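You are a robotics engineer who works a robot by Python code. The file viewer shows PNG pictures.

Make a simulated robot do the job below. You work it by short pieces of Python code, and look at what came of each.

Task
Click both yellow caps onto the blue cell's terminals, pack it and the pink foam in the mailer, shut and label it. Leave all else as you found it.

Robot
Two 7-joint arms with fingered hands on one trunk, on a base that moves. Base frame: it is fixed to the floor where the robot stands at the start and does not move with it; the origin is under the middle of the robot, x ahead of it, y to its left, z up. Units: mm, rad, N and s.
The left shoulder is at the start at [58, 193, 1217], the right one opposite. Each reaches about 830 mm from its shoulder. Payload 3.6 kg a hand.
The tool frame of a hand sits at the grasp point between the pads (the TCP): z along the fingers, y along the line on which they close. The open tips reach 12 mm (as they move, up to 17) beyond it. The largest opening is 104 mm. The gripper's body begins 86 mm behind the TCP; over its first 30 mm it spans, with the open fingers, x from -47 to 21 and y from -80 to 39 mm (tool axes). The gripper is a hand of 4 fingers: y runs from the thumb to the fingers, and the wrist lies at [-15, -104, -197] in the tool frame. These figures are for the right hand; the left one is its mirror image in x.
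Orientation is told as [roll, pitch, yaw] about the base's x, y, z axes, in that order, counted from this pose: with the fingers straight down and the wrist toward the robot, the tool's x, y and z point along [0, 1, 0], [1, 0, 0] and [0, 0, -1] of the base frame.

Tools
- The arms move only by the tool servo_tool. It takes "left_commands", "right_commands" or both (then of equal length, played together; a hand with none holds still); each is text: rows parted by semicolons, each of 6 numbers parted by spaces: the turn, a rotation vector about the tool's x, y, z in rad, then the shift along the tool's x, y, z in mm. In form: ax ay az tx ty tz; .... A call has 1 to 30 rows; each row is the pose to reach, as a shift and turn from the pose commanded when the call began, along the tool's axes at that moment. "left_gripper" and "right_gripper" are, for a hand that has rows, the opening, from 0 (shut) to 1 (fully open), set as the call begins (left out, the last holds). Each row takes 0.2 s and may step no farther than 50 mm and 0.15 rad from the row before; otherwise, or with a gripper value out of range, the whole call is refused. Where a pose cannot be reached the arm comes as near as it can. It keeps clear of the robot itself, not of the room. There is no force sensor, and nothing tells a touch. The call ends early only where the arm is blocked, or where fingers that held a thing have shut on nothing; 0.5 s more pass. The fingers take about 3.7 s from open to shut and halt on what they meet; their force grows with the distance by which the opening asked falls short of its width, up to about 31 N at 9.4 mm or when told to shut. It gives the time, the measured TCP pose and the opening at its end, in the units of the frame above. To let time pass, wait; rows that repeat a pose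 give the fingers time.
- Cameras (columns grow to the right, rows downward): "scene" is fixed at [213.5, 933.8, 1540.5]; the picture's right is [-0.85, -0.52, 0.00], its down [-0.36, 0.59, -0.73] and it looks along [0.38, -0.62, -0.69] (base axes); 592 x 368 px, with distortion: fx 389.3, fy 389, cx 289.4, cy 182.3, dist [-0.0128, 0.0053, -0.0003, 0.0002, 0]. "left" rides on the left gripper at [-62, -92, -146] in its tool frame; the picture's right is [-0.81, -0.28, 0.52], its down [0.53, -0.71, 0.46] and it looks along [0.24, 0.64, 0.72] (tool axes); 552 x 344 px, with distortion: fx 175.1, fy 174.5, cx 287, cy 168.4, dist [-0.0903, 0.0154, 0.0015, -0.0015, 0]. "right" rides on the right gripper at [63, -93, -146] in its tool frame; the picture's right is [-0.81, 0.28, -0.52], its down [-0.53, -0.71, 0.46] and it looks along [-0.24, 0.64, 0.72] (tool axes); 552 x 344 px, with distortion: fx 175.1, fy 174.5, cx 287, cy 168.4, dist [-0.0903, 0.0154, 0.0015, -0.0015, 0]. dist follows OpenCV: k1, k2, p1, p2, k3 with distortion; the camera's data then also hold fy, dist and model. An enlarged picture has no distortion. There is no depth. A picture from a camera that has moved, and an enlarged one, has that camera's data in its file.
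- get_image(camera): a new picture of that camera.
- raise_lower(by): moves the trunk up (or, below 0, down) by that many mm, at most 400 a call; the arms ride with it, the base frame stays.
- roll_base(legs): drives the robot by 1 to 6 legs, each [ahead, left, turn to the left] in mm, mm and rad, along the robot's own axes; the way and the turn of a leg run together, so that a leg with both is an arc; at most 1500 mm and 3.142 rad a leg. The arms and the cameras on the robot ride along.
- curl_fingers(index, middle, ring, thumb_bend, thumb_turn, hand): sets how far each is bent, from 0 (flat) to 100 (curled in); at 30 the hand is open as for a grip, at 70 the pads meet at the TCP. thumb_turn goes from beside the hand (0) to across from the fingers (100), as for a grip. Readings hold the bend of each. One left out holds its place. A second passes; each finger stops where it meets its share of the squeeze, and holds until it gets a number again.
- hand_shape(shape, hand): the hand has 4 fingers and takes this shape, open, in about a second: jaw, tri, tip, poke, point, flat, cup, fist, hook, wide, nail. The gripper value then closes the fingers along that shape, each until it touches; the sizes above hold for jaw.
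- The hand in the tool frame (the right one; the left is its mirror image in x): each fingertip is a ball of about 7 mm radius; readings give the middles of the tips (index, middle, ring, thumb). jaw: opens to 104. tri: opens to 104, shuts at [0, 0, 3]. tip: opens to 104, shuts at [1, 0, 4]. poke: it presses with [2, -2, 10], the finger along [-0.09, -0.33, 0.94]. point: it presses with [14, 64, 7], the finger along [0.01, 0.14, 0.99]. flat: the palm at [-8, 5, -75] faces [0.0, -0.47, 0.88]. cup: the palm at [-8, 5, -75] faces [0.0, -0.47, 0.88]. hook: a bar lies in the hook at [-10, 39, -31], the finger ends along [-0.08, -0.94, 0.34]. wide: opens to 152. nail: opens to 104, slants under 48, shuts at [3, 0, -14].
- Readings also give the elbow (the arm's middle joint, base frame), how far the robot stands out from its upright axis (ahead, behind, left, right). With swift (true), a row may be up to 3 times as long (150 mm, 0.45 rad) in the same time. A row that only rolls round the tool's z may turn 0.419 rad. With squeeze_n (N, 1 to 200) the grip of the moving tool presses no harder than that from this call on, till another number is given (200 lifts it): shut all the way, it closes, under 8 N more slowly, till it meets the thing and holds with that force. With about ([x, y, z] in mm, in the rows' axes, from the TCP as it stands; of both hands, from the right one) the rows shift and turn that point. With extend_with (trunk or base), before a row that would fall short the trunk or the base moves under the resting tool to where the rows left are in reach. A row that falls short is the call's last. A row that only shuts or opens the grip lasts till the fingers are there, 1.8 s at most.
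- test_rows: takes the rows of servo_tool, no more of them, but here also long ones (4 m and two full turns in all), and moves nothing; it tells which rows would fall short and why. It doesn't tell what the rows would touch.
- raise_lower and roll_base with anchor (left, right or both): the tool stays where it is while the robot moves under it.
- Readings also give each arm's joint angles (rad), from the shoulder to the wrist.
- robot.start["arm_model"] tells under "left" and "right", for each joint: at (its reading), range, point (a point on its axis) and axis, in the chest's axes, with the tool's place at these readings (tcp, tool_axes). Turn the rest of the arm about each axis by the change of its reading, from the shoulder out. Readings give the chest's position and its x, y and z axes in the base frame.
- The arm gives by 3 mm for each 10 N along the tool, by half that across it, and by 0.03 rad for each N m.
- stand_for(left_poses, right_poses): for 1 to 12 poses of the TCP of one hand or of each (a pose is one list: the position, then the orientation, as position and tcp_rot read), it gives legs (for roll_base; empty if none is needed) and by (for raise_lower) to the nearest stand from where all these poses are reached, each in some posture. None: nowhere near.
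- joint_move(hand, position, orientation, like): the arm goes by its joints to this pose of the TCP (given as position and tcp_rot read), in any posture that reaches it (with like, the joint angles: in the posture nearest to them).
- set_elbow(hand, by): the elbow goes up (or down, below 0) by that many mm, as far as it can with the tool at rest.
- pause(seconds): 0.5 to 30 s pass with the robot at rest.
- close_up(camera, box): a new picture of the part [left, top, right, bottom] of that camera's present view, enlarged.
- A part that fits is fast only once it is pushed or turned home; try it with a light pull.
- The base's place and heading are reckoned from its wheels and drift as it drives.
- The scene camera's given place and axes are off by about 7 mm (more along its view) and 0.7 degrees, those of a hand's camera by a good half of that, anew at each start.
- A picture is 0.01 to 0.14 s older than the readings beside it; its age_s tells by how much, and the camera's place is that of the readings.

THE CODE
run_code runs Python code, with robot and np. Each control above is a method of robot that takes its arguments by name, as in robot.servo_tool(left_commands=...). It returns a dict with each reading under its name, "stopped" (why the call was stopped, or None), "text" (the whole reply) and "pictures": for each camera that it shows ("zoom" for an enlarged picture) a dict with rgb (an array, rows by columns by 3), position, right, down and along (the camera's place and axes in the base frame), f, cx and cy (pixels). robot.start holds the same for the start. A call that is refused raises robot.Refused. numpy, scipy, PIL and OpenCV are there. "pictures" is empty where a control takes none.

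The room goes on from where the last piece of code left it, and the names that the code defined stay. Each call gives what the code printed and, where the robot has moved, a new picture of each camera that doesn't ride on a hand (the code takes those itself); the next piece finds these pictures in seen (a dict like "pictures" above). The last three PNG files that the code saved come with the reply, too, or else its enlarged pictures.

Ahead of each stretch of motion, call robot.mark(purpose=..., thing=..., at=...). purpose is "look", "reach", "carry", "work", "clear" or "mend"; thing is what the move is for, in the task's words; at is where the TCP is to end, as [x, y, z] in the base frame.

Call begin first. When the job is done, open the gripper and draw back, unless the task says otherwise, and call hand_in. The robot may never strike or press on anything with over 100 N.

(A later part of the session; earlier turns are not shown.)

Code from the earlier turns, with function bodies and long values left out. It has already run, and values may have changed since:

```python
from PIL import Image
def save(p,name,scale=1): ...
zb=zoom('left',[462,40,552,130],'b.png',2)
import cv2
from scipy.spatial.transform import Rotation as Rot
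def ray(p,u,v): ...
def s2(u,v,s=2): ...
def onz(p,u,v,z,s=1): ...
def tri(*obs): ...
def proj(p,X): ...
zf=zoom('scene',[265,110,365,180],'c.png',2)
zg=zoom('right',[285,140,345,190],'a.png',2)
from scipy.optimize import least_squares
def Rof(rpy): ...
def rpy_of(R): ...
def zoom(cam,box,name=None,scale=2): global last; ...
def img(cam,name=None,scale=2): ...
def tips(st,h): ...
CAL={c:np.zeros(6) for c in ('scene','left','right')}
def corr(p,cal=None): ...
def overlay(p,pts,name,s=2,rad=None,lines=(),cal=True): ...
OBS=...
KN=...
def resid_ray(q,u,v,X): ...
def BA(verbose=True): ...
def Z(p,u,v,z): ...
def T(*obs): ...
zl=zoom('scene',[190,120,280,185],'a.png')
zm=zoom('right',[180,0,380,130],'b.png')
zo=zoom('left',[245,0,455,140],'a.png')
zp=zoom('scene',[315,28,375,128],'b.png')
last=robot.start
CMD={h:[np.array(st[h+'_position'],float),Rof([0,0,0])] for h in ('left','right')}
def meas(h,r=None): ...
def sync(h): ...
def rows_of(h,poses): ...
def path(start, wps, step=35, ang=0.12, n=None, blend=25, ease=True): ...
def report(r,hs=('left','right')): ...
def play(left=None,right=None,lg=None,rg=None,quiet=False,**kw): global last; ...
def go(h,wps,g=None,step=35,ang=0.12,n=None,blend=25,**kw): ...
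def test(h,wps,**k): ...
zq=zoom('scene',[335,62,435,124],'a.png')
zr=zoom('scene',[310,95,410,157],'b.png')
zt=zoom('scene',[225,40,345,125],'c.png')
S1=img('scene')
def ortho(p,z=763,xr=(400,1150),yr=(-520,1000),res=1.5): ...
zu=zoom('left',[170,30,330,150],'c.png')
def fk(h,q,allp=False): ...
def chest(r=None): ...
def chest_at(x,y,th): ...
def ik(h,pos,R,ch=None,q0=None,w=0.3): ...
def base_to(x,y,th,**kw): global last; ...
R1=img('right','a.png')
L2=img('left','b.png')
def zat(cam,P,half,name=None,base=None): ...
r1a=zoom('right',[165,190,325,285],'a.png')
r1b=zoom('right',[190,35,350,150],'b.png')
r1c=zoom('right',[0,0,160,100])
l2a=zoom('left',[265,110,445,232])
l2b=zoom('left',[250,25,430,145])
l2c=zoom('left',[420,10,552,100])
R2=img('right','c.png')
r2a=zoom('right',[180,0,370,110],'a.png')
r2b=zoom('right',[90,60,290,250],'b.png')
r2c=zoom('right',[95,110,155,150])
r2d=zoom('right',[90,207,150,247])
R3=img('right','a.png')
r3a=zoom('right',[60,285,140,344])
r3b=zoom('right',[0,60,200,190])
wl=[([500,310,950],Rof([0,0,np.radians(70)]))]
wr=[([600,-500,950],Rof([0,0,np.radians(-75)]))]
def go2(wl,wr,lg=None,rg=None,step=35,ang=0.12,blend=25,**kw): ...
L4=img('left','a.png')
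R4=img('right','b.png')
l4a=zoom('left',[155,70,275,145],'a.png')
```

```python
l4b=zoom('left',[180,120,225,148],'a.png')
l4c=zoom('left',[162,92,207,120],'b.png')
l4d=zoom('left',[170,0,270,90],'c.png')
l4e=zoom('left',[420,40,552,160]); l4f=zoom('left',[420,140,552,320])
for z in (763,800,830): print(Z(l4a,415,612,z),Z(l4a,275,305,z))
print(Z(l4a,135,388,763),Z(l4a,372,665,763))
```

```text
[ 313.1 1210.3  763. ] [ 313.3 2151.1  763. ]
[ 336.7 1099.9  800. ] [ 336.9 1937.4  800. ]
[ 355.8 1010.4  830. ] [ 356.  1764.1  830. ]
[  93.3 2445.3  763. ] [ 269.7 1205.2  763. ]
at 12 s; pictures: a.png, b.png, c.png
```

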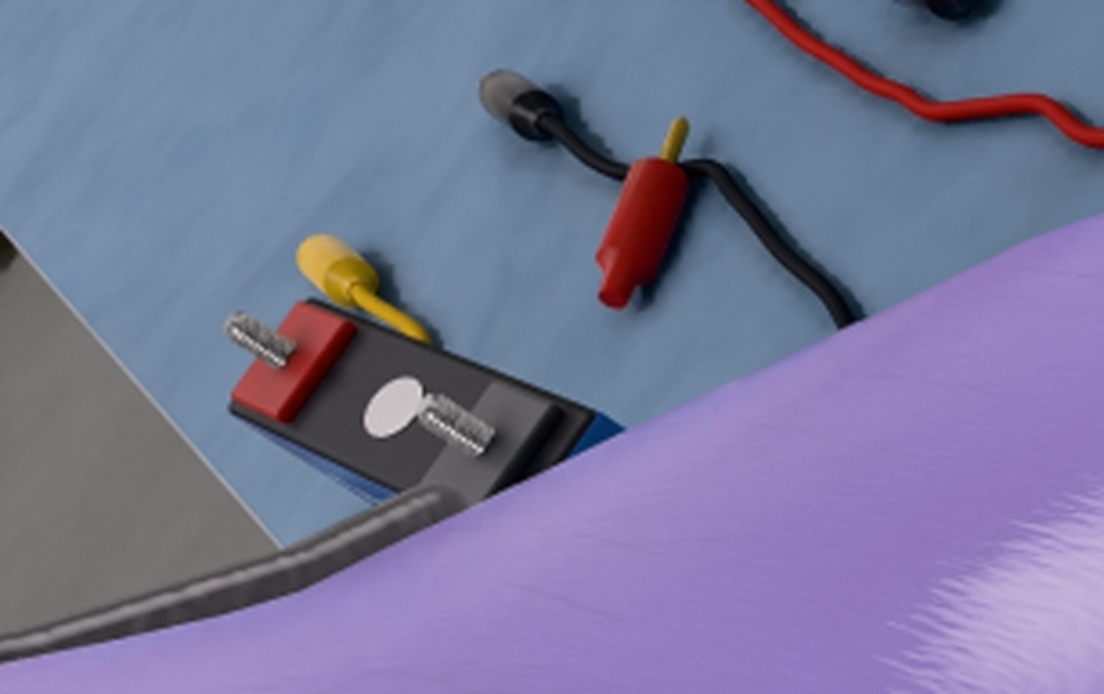

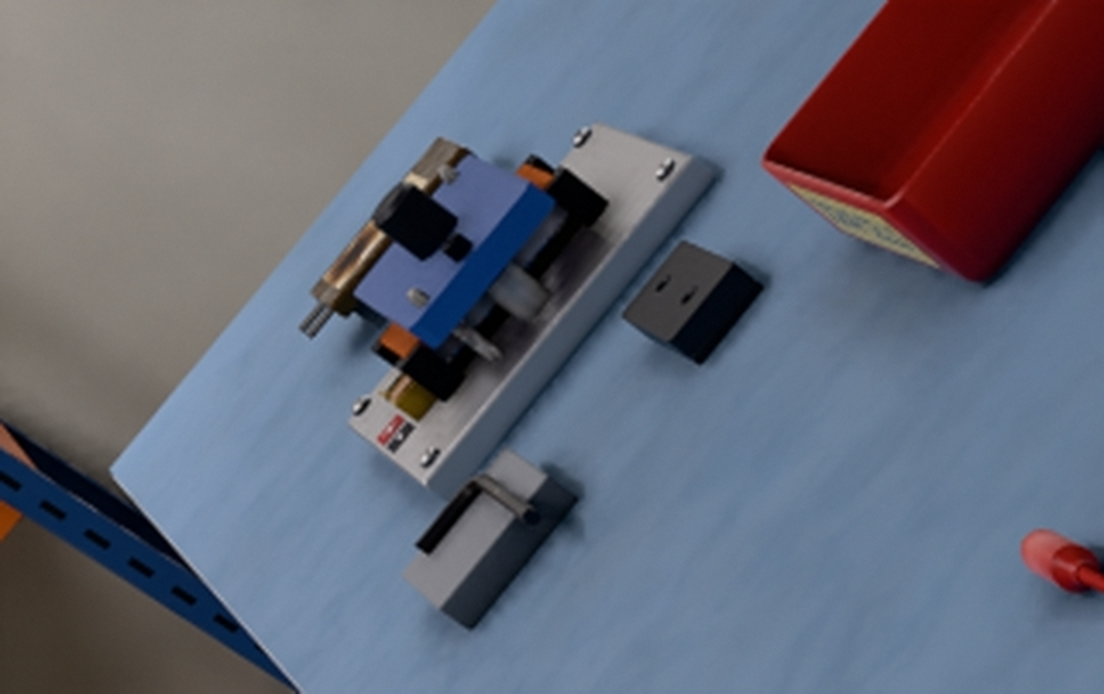

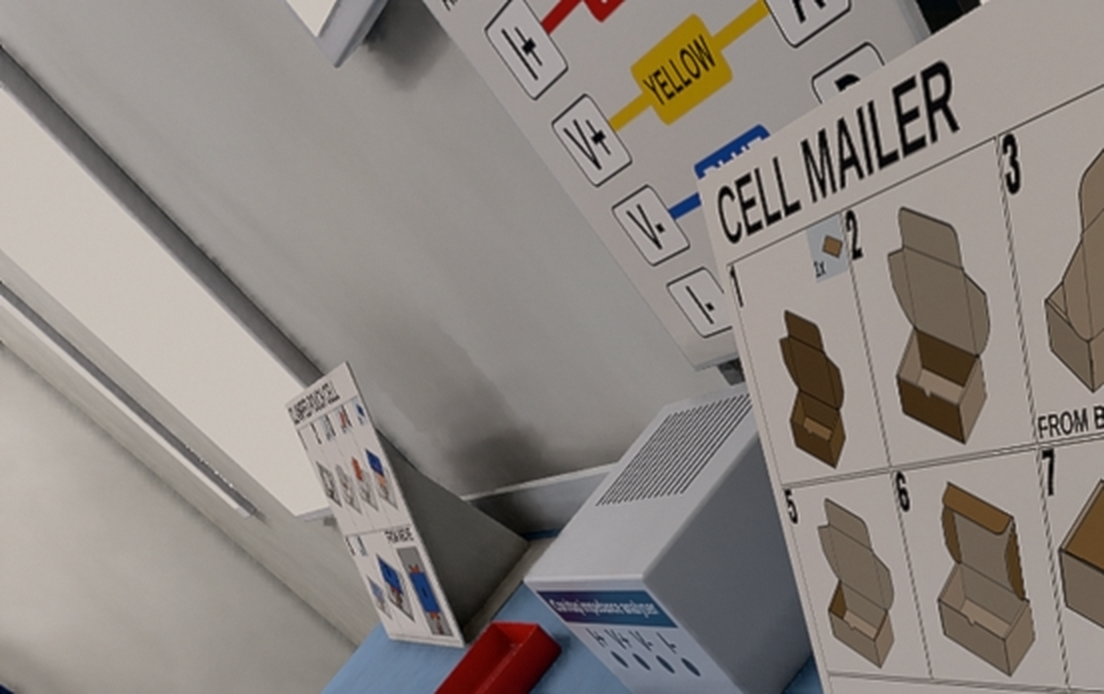

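```python
for z in (820,840,860,880):
    a,b,c=Z(l4b,231,405,z),Z(l4b,310,298,z),Z(l4b,600,410,z); s1,s2_=Z(l4b,287,355,z+4),Z(l4b,486,440,z+4)
    print(z,'thick',np.linalg.norm(a-b).round(1),'len',np.linalg.norm(b-c).round(1),'dir',np.degrees(np.arctan2(*(b-c)[[1,0]])).round(1),'studs',s1,s2_,np.linalg.norm(s1-s2_).round(1),'vent',Z(l4b,393,407,z))
def mosaic(ps,name,s=1):
    ims=[cv2.resize(p['rgb'],None,fx=s,fy=s,interpolation=cv2.INTER_CUBIC) for p in ps]
    Image.fromarray(np.hstack(ims)).save(name)
save(r2c,'a.png',2); save(r2d,'b.png',2); save(l2a,'c.png',2)
```

```text
820 thick 27.5 len 163.9 dir 105.7 studs [ 334.3 1091.6  824. ] [365.6 979.8 824. ] 116.1 vent [ 348.6 1038.8  820. ]
840 thick 25.5 len 152.2 dir 105.7 studs [ 348.3 1027.3  844. ] [377.4 923.6 844. ] 107.7 vent [361.4 979.2 840. ]
860 thick 23.6 len 140.5 dir 105.7 studs [362.4 963.  864. ] [389.1 867.4 864. ] 99.3 vent [374.2 919.6 860. ]
880 thick 21.6 len 128.8 dir 105.7 studs [376.4 898.7 884. ] [400.9 811.3 884. ] 90.8 vent [387. 860. 880.]
at 12 s; pictures: a.png, b.png, c.png
```

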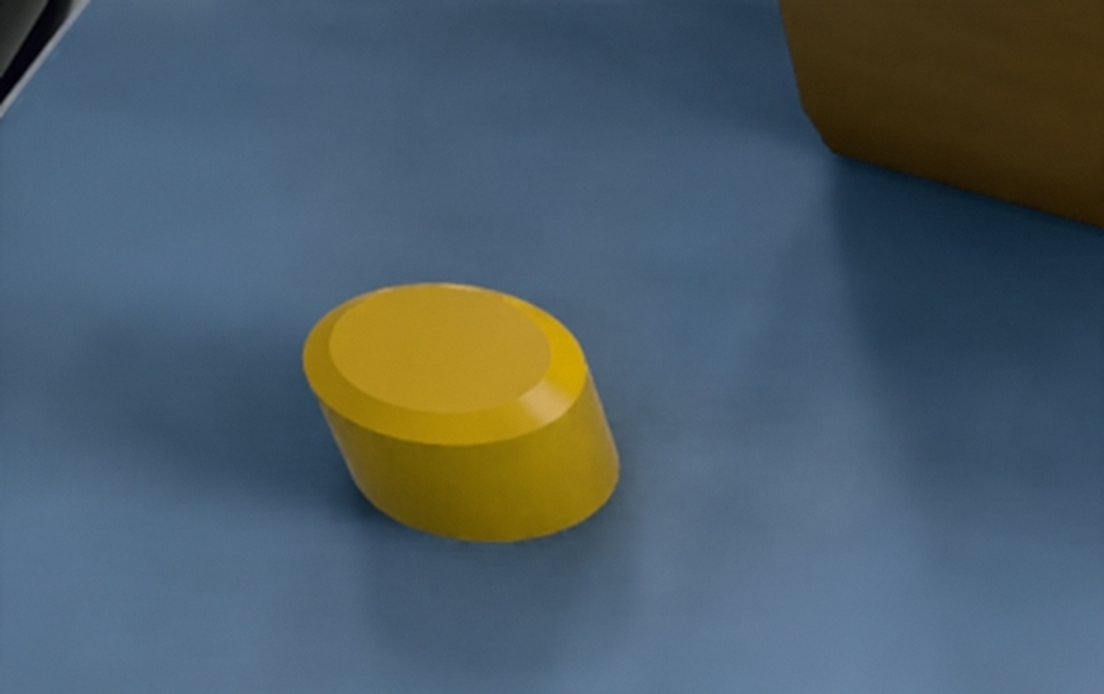

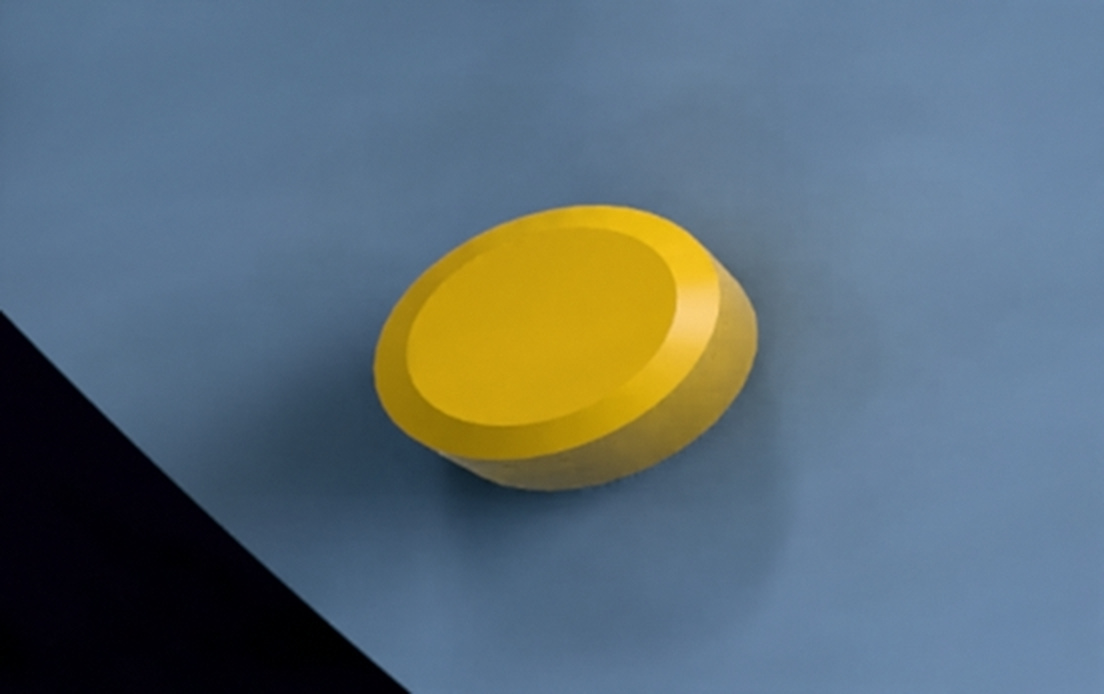

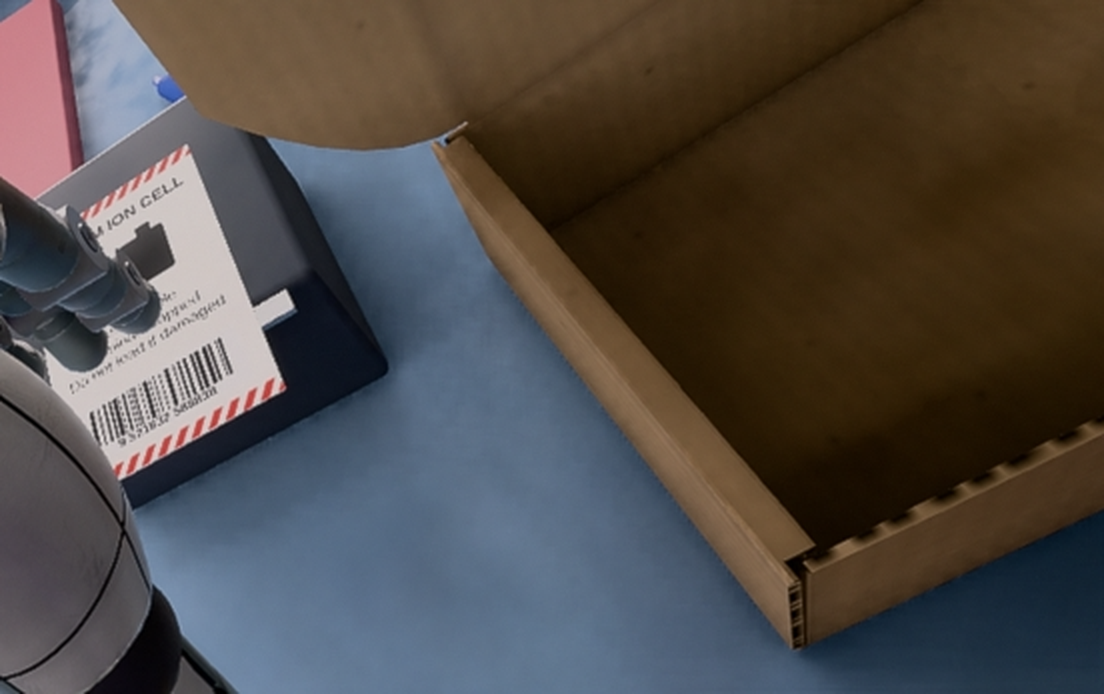

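```python
STANDS={0:np.zeros(3),1:np.zeros(3)}; CUR=1
for p in (R1,L2,r1a,r1b,r1c,l2a,l2b,l2c,R2,r2a,r2b,r2c,r2d,R3,r3a,r3b,L4,R4,l4a,l4b,l4c,l4d,l4e,l4f): p['stand']=1
PIV=np.array([550.,0,0])
def Tst(s):
    R=Rot.from_euler('z',s[2]).as_matrix(); return R,PIV-R@PIV+np.array([s[0],s[1],0])
def corr(p,cal=None,stands=None,frame=None):
    stands=stands or STANDS; frame=CUR if frame is None else frame
    c=(cal or CAL)[p['cam']]
    M=np.stack([p['right'],p['down'],p['along']],1)
    q=dict(p); pos=np.array(p['position'])+M@c[3:]
    M2=M@Rot.from_rotvec(c[:3]).as_matrix()
    k=0 if p['cam']=='scene' else p.get('stand',0)
    if k!=frame:
        Ra,ta=Tst(stands[k]); Rb,tb=Tst(stands[frame])
        pos=Rb.T@(Ra@pos+ta-tb); M2=Rb.T@Ra@M2
    q['position']=pos; q['right'],q['down'],q['along']=M2.T
    return q
def W(P):
    Rb,tb=Tst(STANDS[CUR]); return (np.array(P,float)-tb)@Rb
def zoom(cam,box,name=None,scale=2):
    r=robot.close_up(camera=cam,box=[int(round(b)) for b in box])
    p=r['pictures']['zoom']; p['cam']=cam; p['stand']=CUR
    if name: save(p,name,scale)
    return p
def img(cam,name=None,scale=2):
    r=robot.get_image(camera=cam)
    p=r['pictures'][cam]; p['cam']=cam; p['stand']=CUR
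    if name: save(p,name,scale)
    return p
def BA(verbose=True):
    names=[n for n in OBS if len(OBS[n])>1]; cams=['scene','left','right']; ks=[k for k in STANDS if k]
    X0=[tri(*[(corr(p,frame=0),u,v,2) for p,u,v in OBS[n]])[0] for n in names]
    x0=np.concatenate([CAL[c] for c in cams]+[STANDS[k] for k in ks]+X0); o=18+3*len(ks)
    def f(x):
        cal={c:x[6*i:6*i+6] for i,c in enumerate(cams)}; sd={0:np.zeros(3)}; sd.update({k:x[18+3*i:21+3*i] for i,k in enumerate(ks)}); r=[]; cache={}
        def cc(p):
            if id(p) not in cache: cache[id(p)]=corr(p,cal,sd,0)
            return cache[id(p)]
        for i,n in enumerate(names):
            for p,u,v in OBS[n]: r+= [e/0.7 for e in resid_ray(cc(p),u,v,x[o+3*i:o+3+3*i])]
        for p,u,v,X in KN: r+=[e/1.0 for e in resid_ray(cc(p),u,v,X)]
        r+=list(x[0:3]/0.012)+list(x[3:6]/[7,7,12])
        for k in (6,12): r+=list(x[k:k+3]/0.007)+list(x[k+3:k+6]/[4,4,6])
        for k in ks: r+=list(sd[k]/[40,40,.05])
        return np.array(r)
    s=least_squares(f,x0,x_scale=np.concatenate([[.01]*3+[5]*3]*3+[[5,5,.01]*len(ks)]+[[5]*(3*len(names))]),loss='soft_l1',f_scale=2,max_nfev=15)
    for i,c in enumerate(cams): CAL[c]=s.x[6*i:6*i+6]; print(c,np.degrees(CAL[c][:3]).round(2).tolist(),CAL[c][3:])
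    for i,k in enumerate(ks): STANDS[k]=s.x[18+3*i:21+3*i]; print('stand',k,STANDS[k].round(4).tolist())
    P={n:s.x[o+3*i:o+3+3*i] for i,n in enumerate(names)}
    if verbose:
        for n in names: print(n,P[n],[round(float(np.hypot(*resid_ray(corr(p,frame=0),u,v,P[n]))),1) for p,u,v in OBS[n]])
        print([round(float(np.hypot(*resid_ray(corr(p,frame=0),u,v,X))),1) for p,u,v,X in KN])
    return P
def add(n,*obs): OBS.setdefault(n,[]).extend(obs)
add('cap1',(r2c,440,347),(r1a,377,385),(zg,319,472),(zb,1026,339),(zq,699,503))
add('cap2',(r2d,542,326),(r1a,936,428),(zq,649,262),(R4,368,606))
add('FRb',(r1a,195,246),(r2b,400,217)); add('FRt',(r2b,369,90),(zq,662,408))
add('BRt',(r1b,450,597),(zq,155,305))
add('LabFR',(l2a,286,388),(r2a,312,203),(zu,909,463),(zr,272,540)); add('LabBR',(l2a,188,144),(zu,796,354)); add('LabFL',(r2a,338,141),(zu,750,591),(L4,895,498))
add('LabBL',(zu,668,463),(zf,282,362),(L4,994,341))
add('DispFRb',(l2a,388,372),(zu,976,517)); add('BarR',(l2a,297,309)); add('BLt',(l2a,432,143),(zu,992,293)); add('FLt',(l2a,788,587)); add('FLb',(l2a,793,648))
add('wingR',(r1b,828,418),(zm,909,437),(zp,672,158))
add('dot1',(r1b,144,140),(zm,554,314),(zo,602,295))
add('foamFRb',(r2a,626,483),(zl,850,399))
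PT=BA()
print(W(PT['cap1']),W(PT['cap2']))
def circ(c,r,n=40): a=np.linspace(0,2*np.pi,n); return np.array(c)+np.stack([r*np.cos(a),r*np.sin(a),0*a],1)
c=Z(r2c,440,347,PT['cap1'][2]); print(c,Z(r2d,542,326,PT['cap2'][2]))
overlay(r2c,[],'a.png',lines=[circ(c,8),circ(c-[0,0,2],10),circ([c[0],c[1],763],10)])
```

```text
scene [-0.48, -0.64, 0.37] [-2.3  5.6  7.1]
left [-0.43, 0.27, 0.34] [-5.  -5.8 -4.3]
right [-0.17, -0.12, -0.07] [ 7.2  0.9 -1.3]
stand 1 [0.1578, -0.8014, -0.0006]
FRt [ 527.6 -204.1  834.4] [0.8, 0.2, 0.7, 0.2]
FRb [ 528.2 -203.8  762. ] [0.4, 0.6, 0.9, 0.6]
FLt [494.3  22.1 833.5] [0.7, 0.1, 1.2, 0.3]
FLb [495.2  21.6 763.2] [0.4, 0.5, 0.1, 0.5]
LabFR [584.4 109.2 835. ] [0.1, 0.6, 0.2, 0.3, 0.5, 0.5, 0.3]
LabBR [697.  118.5 836.4] [0.3, 0.7, 0.6, 0.3, 0.7]
LabFL [578.6 185.5 834.9] [0.3, 0.7, 0.3, 0.7, 0.7]
DispFRb [618.6  91.8 763.1] [0.8, 0.3, 0.6, 0.3]
BarR [608.7  99.5 834.9] [0.5, 0.5, 0.3, 0.3]
BLt [643.3  43.4 833.7] [0.7, 0.3, 0.4, 0.4, 0.3]
BRt [ 675.2 -182.1  834.4] [0.2, 1.5, 0.8, 1.3, 0.7]
cap1 [ 523.9 -252.   777.7] [0.3, 0.2, 0.5, 0.5, 0.5]
cap2 [ 587.5 -377.   777.7] [0.6, 0.1, 0.6, 0.4]
LabBL [691.9 194.8 836.4] [1.0, 0.3, 0.7]
wingR [ 681.8 -231.9  949.8] [0.3, 0.4, 0.2]
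dot1 [659.3 -79.7 900.7] [0.4, 0.1, 0.3]
foamFRb [790.6 204.8 760.8] [0.1, 0.1]
[0.7, 0.2, 3.2, 0.3, 0.9, 1.6, 1.3, 0.3, 0.5, 1.4]
[ 523.9 -251.2  777.7] [ 587.5 -376.2  777.7]
[ 523.6 -251.4  777.7] [ 587.  -375.9  777.7]
at 12 s; pictures: a.png
```

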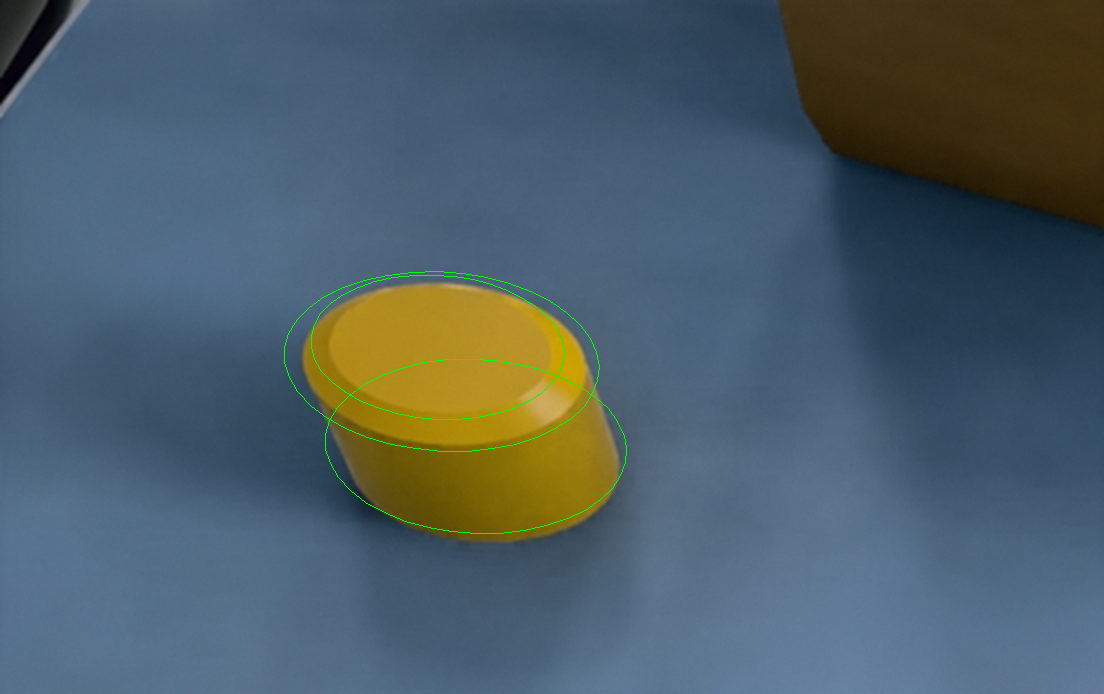

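```python
def Ry(deg): return Rof([0,0,np.radians(deg)])
cap1=np.array([523.7,-251.3,778.5]); cap2=np.array([587.3,-376.0,778.5])
wl=[([530,110,890],Ry(15)),([522,-150,880],Ry(-30)),([523,-251,865],Ry(-42))]
wr=[([590,-400,880],Ry(0)),([587,-374,830],Ry(20))]
n=max(len(path(CMD['left'],wl,40,.14)),len(path(CMD['right'],wr,40,.14)))
print(robot.test_rows(left_commands=rows_of('left',path(CMD['left'],wl+[([523,-251,780],Ry(-42))],40,.14,n+4)),right_commands=rows_of('right',path(CMD['right'],wr+[([587,-374,780],Ry(20))],40,.14,n+4)))['text'])
```

```text
every row is in reach
left fingertips at the last pose, as now bent (base frame): [[562.0, -294.0, 776.0], [575.0, -282.0, 775.0], [587.0, -270.0, 779.0], [479.0, -211.0, 777.0]]
right fingertips at the last pose, as now bent (base frame): [[640.0, -348.0, 777.0], [647.0, -364.0, 776.0], [653.0, -380.0, 780.0], [532.0, -394.0, 779.0]]
at 12 s; pictures: scene
```

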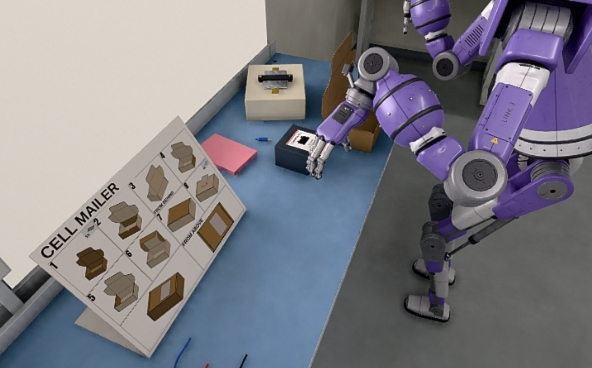

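```python
robot.mark(purpose='reach',thing='yellow caps',at=[587,-374,778])
wl[-1]=([523,-251,845],Ry(-42)); wl.insert(2,([523,-245,875],Ry(-42)))
r=go2(wl,wr,lg=0.33,rg=0.33,step=40,ang=.14)
print(r['left_fingertips'],r['right_fingertips'])
L5=img('left'); R5=img('right')
l5a=zat('left',cap1,40,base=L5); r5a=zat('right',cap2,40,base=R5)
def capl(c,h=17): return [circ(c,7),circ(c-[0,0,2],9),circ(c-[0,0,h],9)]
overlay(l5a,tips(r,'left'),'a.png',rad=7,lines=capl(cap1)); overlay(r5a,tips(r,'right'),'b.png',rad=7,lines=capl(cap2))
mosaic([L5,R5],'c.png')
```

```text
t 16.0 stopped: None
left [ 523.  -250.   844.2] [-0.002, 0.003, -0.733] err [ 0.   1.  -0.8] rot err [0.001, 0.004, 0.0] gap 33.2 jaw
right [ 587.1 -373.2  829.9] [-0.006, 0.003, 0.348] err [ 0.1  0.8 -0.1] rot err [-0.007, 0.001, -0.001] gap 33.5 jaw
[[-5.5, 24.4, 5.0], [10.9, 23.9, 4.4], [26.8, 25.3, -0.4], [0.2, -25.4, 3.1]] [[6.0, 23.9, 4.5], [-11.3, 24.9, 4.5], [-26.9, 23.7, 0.3], [0.0, -25.5, 3.0]]
at 16 s; pictures: scene, a.png, b.png, c.png
```

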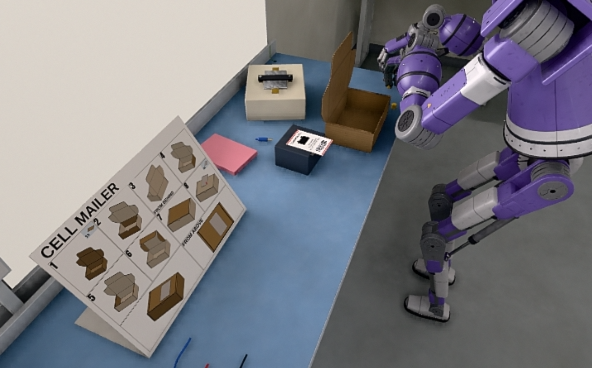

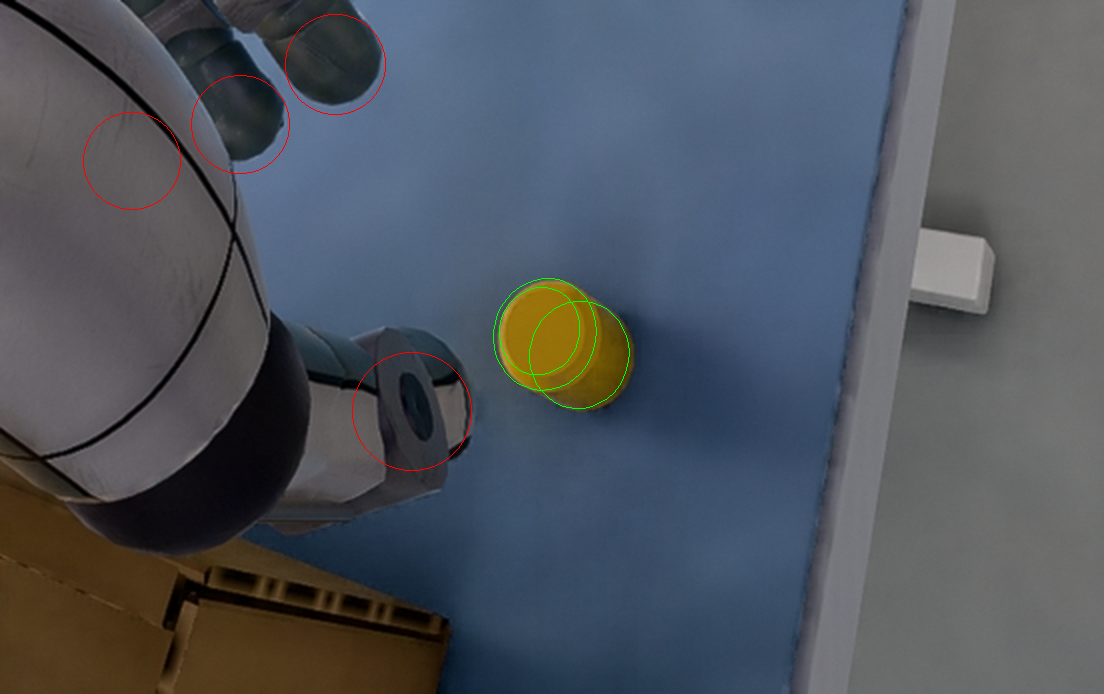

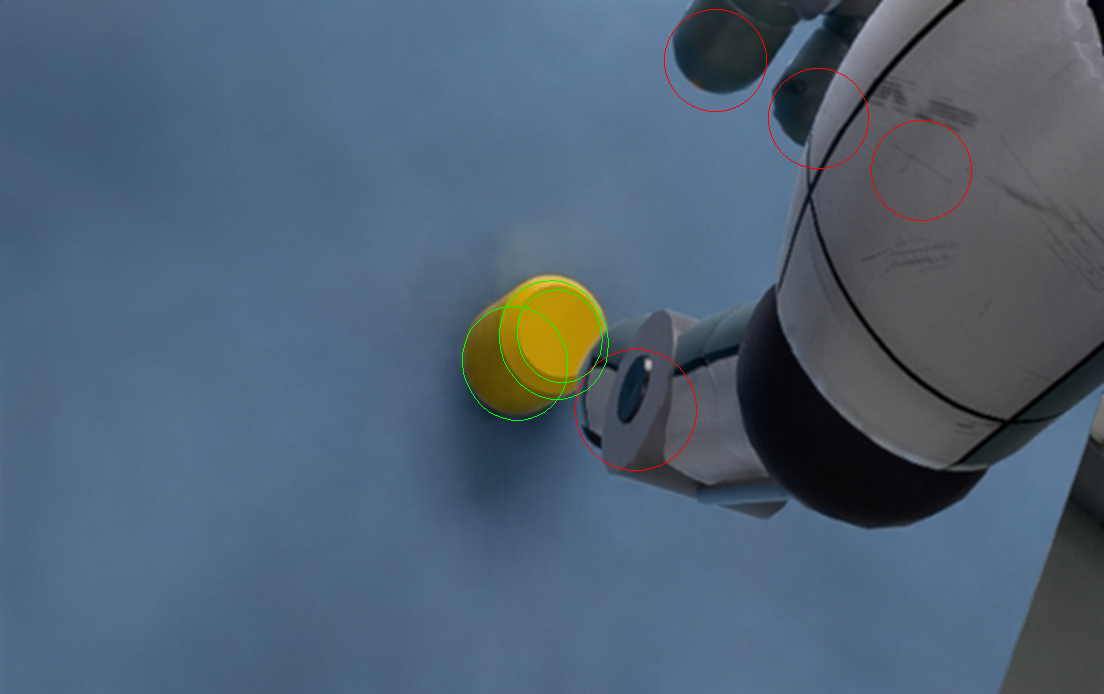

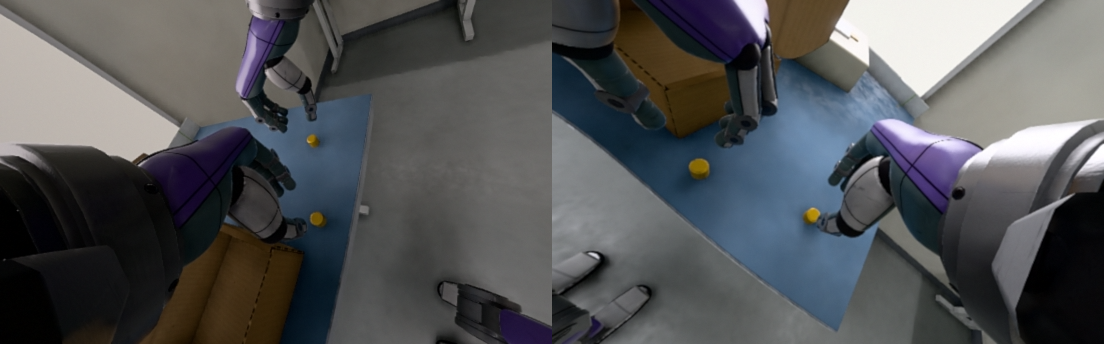

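```python
add('cap1',(l5a,543,333)); add('cap2',(r5a,559,331))
RLc,RRc=Ry(-42),Ry(20)
pl=np.array([523.5,-251.6,775.8])-RLc@[2.5,0.3,0]; pr=np.array([587.8,-375.8,775.5])-RRc@[-2.5,0.3,0]
r=go2([(pl+[0,0,25],RLc),(pl,RLc)],[(pr+[0,0,25],RRc),(pr,RRc)],step=18,blend=5)
def hold(h,n=1): return [tuple(CMD[h])]*n
r=play(left=hold('left'),right=hold('right'),lg=0,rg=0,squeeze_n=18)
print(r['left_fingertips'],r['right_fingertips'])
L6=img('left'); R6=img('right')
l6a=zat('left',cap1,25,base=L6); r6a=zat('right',cap2,25,base=R6)
l6b=zat('left',cap2,25,base=L6); r6b=zat('right',cap1,25,base=R6)
mosaic([l6a,r6a],'a.png'); mosaic([l6b,r6b],'b.png')
```

```text
t 17.5 stopped: None
left [ 521.1 -252.2  776.8] [-0.002, 0.001, -0.731] err [-0.5  1.1  1. ] rot err [-0.001, 0.002, 0.002] gap 33.2 jaw
right [ 588.4 -373.9  774.7] [-0.004, 0.005, 0.347] err [ 1.7 -0.3 -0.8] rot err [-0.005, 0.003, -0.002] gap 33.5 jaw
t 19.2 stopped: None
left [ 521.2 -252.1  777.1] [-0.002, 0.001, -0.731] err [-0.4  1.2  1.3] rot err [-0.001, 0.002, 0.002] gap 7.0 jaw
right [ 588.3 -374.   774.7] [-0.004, 0.004, 0.347] err [ 1.6 -0.4 -0.8] rot err [-0.005, 0.002, -0.002] gap 6.3 jaw
[[-6.1, 7.6, 5.3], [12.1, 10.1, 4.5], [27.5, 3.0, 0.0], [0.9, -13.4, 2.8]] [[6.1, 5.3, 4.5], [-11.8, 13.4, 5.1], [-26.7, 2.6, 1.3], [0.3, -11.6, 1.7]]
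at 19 s; pictures: scene, a.png, b.png
```

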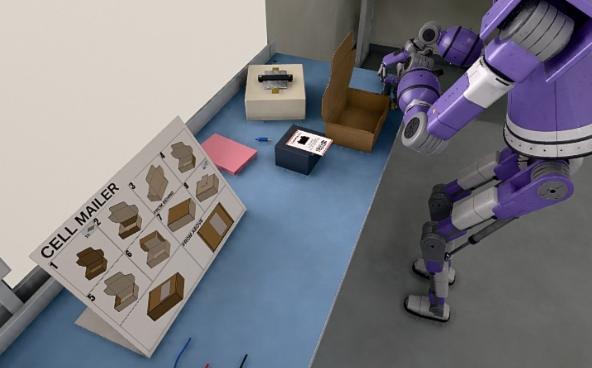

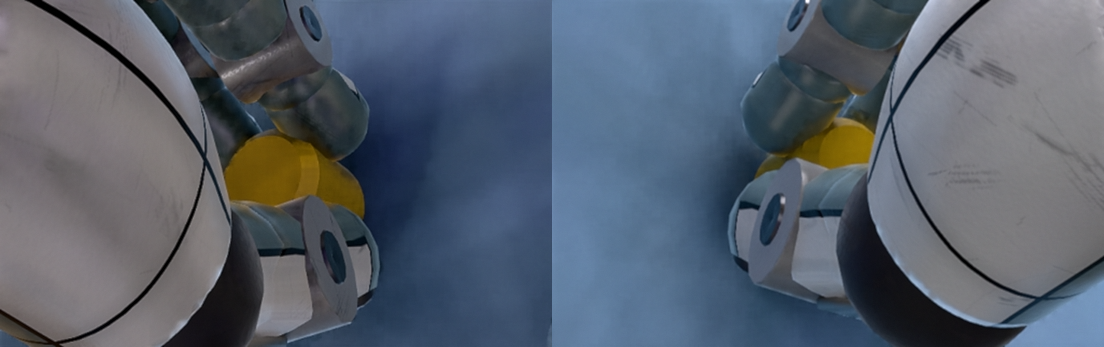

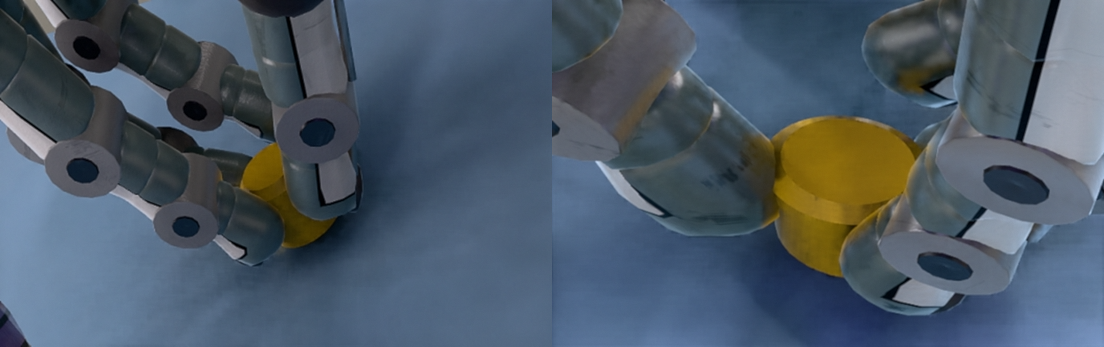

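```python
l6b=zat('left',cap2+[3,-4,-6],15,'a.png',base=L6); r6b=zat('right',cap1+[0,0,-6],20,'b.png',base=R6); save(r6a,'c.png',2)
```

```text
at 19 s; pictures: a.png, b.png, c.png
```

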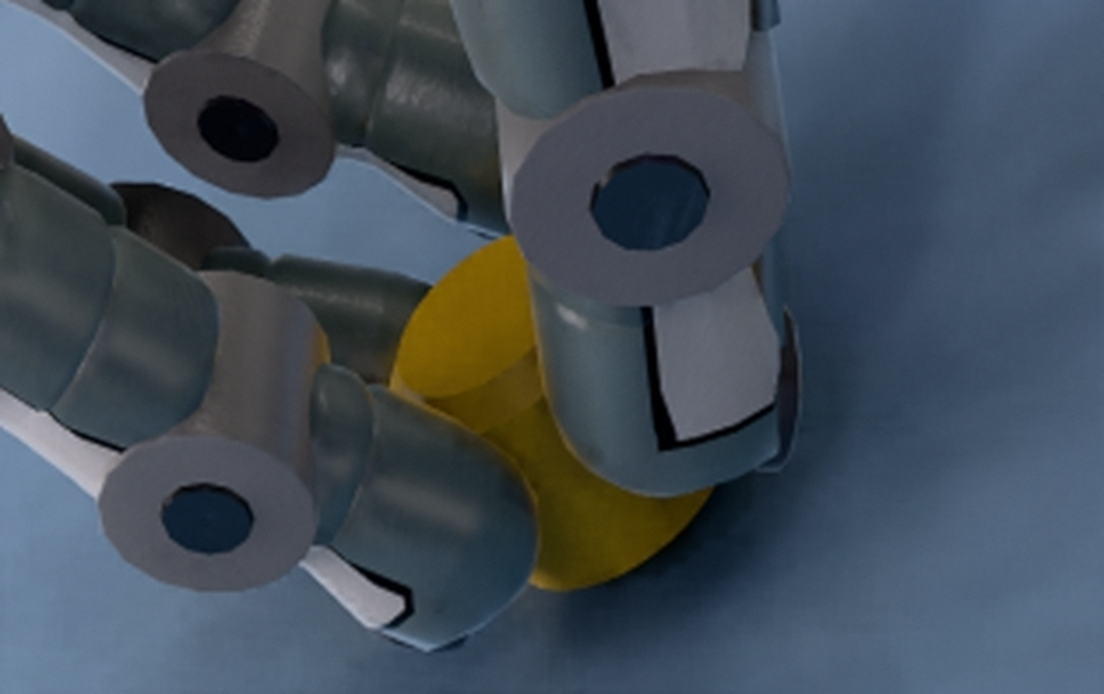

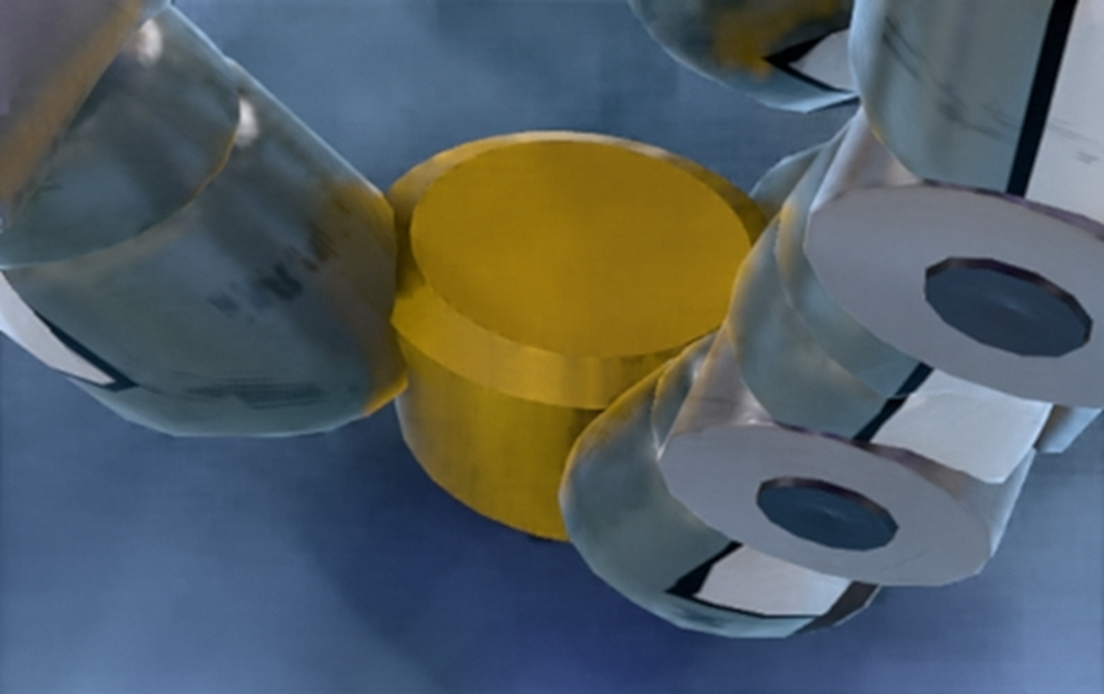

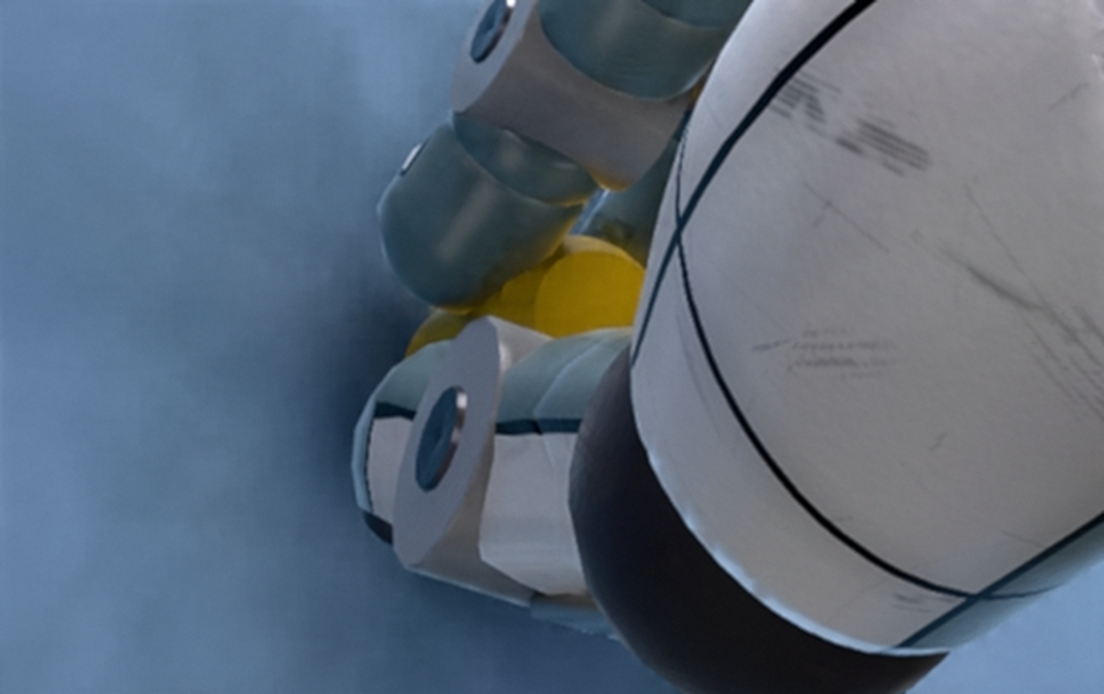

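```python
RING={'t':(7.0,0),'c':(9.0,2.0),'b':(9.0,17.0)}
def cap_rings(c,tilt,n=60):
    R=Rot.from_rotvec([tilt[0],tilt[1],0]).as_matrix()
    return {k:(circ([0,0,-h],r,n))@R.T+c for k,(r,h) in RING.items()}
def fit_cap(c0,obs,sig=0.5):
    qs=[corr(p) for p,_ in obs]
    rays=[[(k,ray(q,*s2(u,v))) for k,pts in d.items() for u,v in pts] for q,(p,d) in zip(qs,obs)]
    def f(x):
        R=Rot.from_rotvec([x[3],x[4],0]).as_matrix(); a=R[:,2]; r=[]
        for i,rr in enumerate(rays):
            c=x[:3]+x[5+3*i:8+3*i]
            for k,(o,d) in rr:
                if k=='s':
                    n=np.cross(a,d); r.append((abs((o-c)@n)/np.linalg.norm(n)-9)/0.12); continue
                rad,h=RING[k]; cc=c-a*h; X=o+d*((cc-o)@a)/(d@a); e=X-cc; L=np.linalg.norm(e)
                t=np.cross(a,e/L); n=np.cross(t,d); n/=np.linalg.norm(n)
                r.append((L-rad)*abs(n@e/L)/0.12)
        return np.concatenate([r,x[5:]/sig,x[3:5]/0.3])
    s=least_squares(f,np.concatenate([c0,[0,0],np.zeros(3*len(obs))]),x_scale=[1,1,1,.05,.05]+[1]*(3*len(obs)))
    a=Rot.from_rotvec([s.x[3],s.x[4],0]).as_matrix()[:,2]
    print('top',s.x[:3],'axis',a.round(3).tolist(),'bottom',s.x[:3]-17*a,'offs',s.x[5:],'rms',np.sqrt(np.mean(s.fun**2)).round(2))
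    return s.x[:3],s.x[3:5],a
cR,tR,aR=fit_cap(cap2,[(l6b,{'t':[(397,365),(410,390),(445,398),(490,382),(530,352),(420,305),(460,265),(505,238)],'c':[(485,433),(515,421),(540,400)],'b':[(535,585),(570,590),(620,574),(670,542),(705,502)]}),
   (r6a,{'t':[(535,315),(540,285),(560,260),(595,249),(630,258)],'c':[(500,305),(510,283),(580,235),(610,243)],'b':[(408,350),(418,330),(432,315)]})])
cL,tL,aL=fit_cap(cap1,[(r6b,{'t':[(411,225),(430,285),(500,336),(600,357),(680,346),(750,245),(700,182),(620,147),(540,139),(460,163)],'c':[(395,328),(450,372),(520,399),(590,409),(400,180),(480,138),(550,130),(660,150),(740,193)],'b':[(405,440),(450,495),(500,524),(555,541)]})])
for h,c,a in (('left',cL,aL),('right',cR,aR)):
    p,R=meas(h); print(h,R.T@(c-p),(R.T@a).round(3).tolist())
overlay(l6b,[],'a.png',lines=cap_rings(cR,tR).values()); overlay(l6a,[],'b.png',lines=cap_rings(cL,tL).values())
```

```text
top [ 591.9 -378.9  778.2] axis [0.047, -0.013, 0.999] bottom [ 591.1 -378.7  761.2] offs [-0.4  0.1 -0.3  0.4 -0.1  0.3] rms 0.61
top [ 526.1 -249.2  778.9] axis [0.025, -0.051, 0.998] bottom [ 525.7 -248.3  761.9] offs [-0. -0. -0.] rms 0.44
left [ 5.5  1.7 -1.8] [-0.023, 0.052, -0.998]
right [-5.9  1.7 -3.5] [-0.032, 0.036, -0.999]
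at 19 s; pictures: a.png, b.png
```

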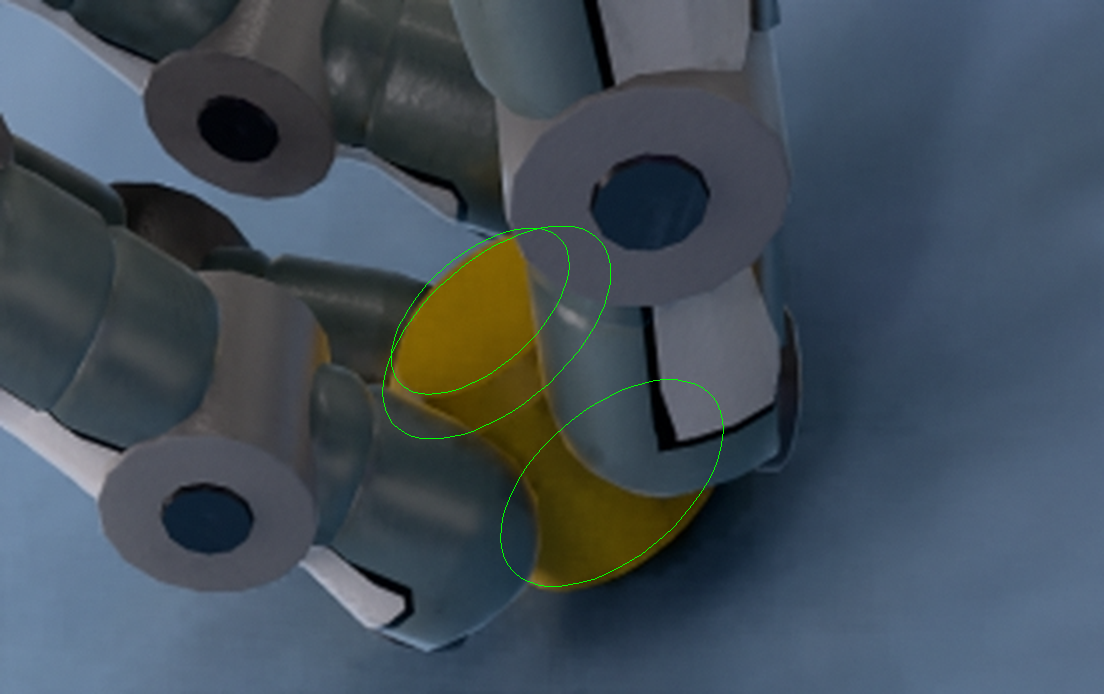

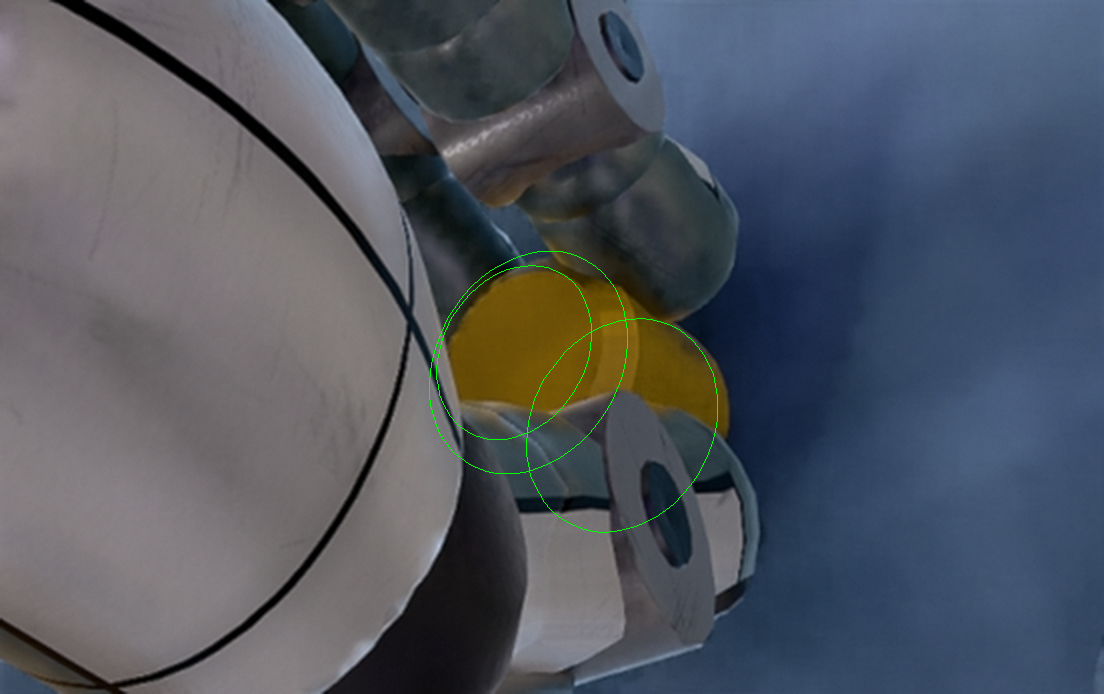

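```python
print('scene cam in L4',proj(corr(L4),[213,934,1540])*2, Z(L4,352,660,0),Z(L4,352,660,700))
def rob(p,yaw=0):
    x,y,t=last['robot x, y, heading']; Rz=Rot.from_euler('z',t).as_matrix()
    return Rz@np.array(p,float)+[x,y,0],Rz@Ry(yaw)
robot.mark(purpose='carry',thing='yellow caps',at=[385,880,890])
wl=[(CMD['left'][0]+[0,0,100],RLc),rob([390,90,935],-35)]
wr=[(CMD['right'][0]+[0,0,70],RRc),rob([390,-110,935],30)]
r=go2(wl,wr,step=30)
print(r['left_fingertips'],r['right_fingertips'])
L7=img('left'); R7=img('right')
def inhand(h,v): p,R=meas(h); return p+R@np.array(v)
a=zat('right',inhand('left',[5,1,5]),15,base=R7); b=zat('left',inhand('right',[-5,1,5]),15,base=L7)
mosaic([a,b],'a.png'); mosaic([L7,R7],'b.png')
```

```text
scene cam in L4 [[-10319.   -3855.5]] [-1141.4   951.6     0. ] [-79.9 477.1 700. ]
clock: 20.5
left_position: [524.0, -234.3, 877.0]
left_tcp_rot: [-0.004, -0.003, -0.71]
left_finger_gap: 4.1
left_shape: jaw
left_bend: [72.0, 64.0, 71.0, 67.0, 100.0]
left_fingertips: [[-5.5, -2.3, 1.9], [11.5, 13.8, 5.3], [26.5, 0.3, -0.8], [-0.9, -8.6, 2.1]]
left_joint angles: [0.942, 0.103, -1.182, 2.046, 0.272, -1.525, 0.51]
left_elbow: [369.3, 93.8, 951.6]
right_position: [586.2, -352.8, 851.6]
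right_tcp_rot: [0.0, 0.002, 0.376]
right_finger_gap: 0.0
right_shape: jaw
right_bend: [70.0, 71.0, 71.0, 70.0, 100.0]
right_fingertips: [[6.1, 2.5, 3.9], [-11.3, 4.2, 3.6], [-26.9, 4.2, 1.2], [-1.0, -5.3, 3.1]]
right_joint angles: [0.159, 0.372, 0.293, 2.285, 0.602, -1.445, -0.168]
right_elbow: [233.7, -443.0, 932.9]
left joints allow a turn about the tool's z of: [2.967, -1.047]
right joints allow a turn about the tool's z of: [1.222, -3.84]
trunk travel left (down, up): [-447.0, 89.0]
robot x, y, heading: [172.5, -132.5, 0.155]
stands out: [425.0, 260.0, 270.0, 389.0]
chest position: [213.8, -126.3, 1225.0]
chest axes: [[0.9068, 0.1342, -0.3996], [-0.1466, 0.9892, -0.0005], [0.3953, 0.059, 0.9167]]
stopped in row 5 (right hand): the held thing left the tool; the commanded pose is now the measured one
t 20.5 stopped: stopped in row 5 (right hand): the held thing left the tool; the commanded pose is now the measured one
left [ 524.  -234.3  877. ] [-0.004, -0.003, -0.71] err [ -19.9 -250.8  -58. ] rot err [-0.005, -0.0, -0.254] gap 4.1 jaw
right [ 586.2 -352.8  851.6] [0.0, 0.002, 0.376] err [  11.4 -171.7  -83.4] rot err [-0.001, 0.002, -0.303] gap 0.0 jaw
[[-5.5, -2.3, 1.9], [11.5, 13.8, 5.3], [26.5, 0.3, -0.8], [-0.9, -8.6, 2.1]] [[6.1, 2.5, 3.9], [-11.3, 4.2, 3.6], [-26.9, 4.2, 1.2], [-1.0, -5.3, 3.1]]
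at 20 s; pictures: scene, a.png, b.png
```

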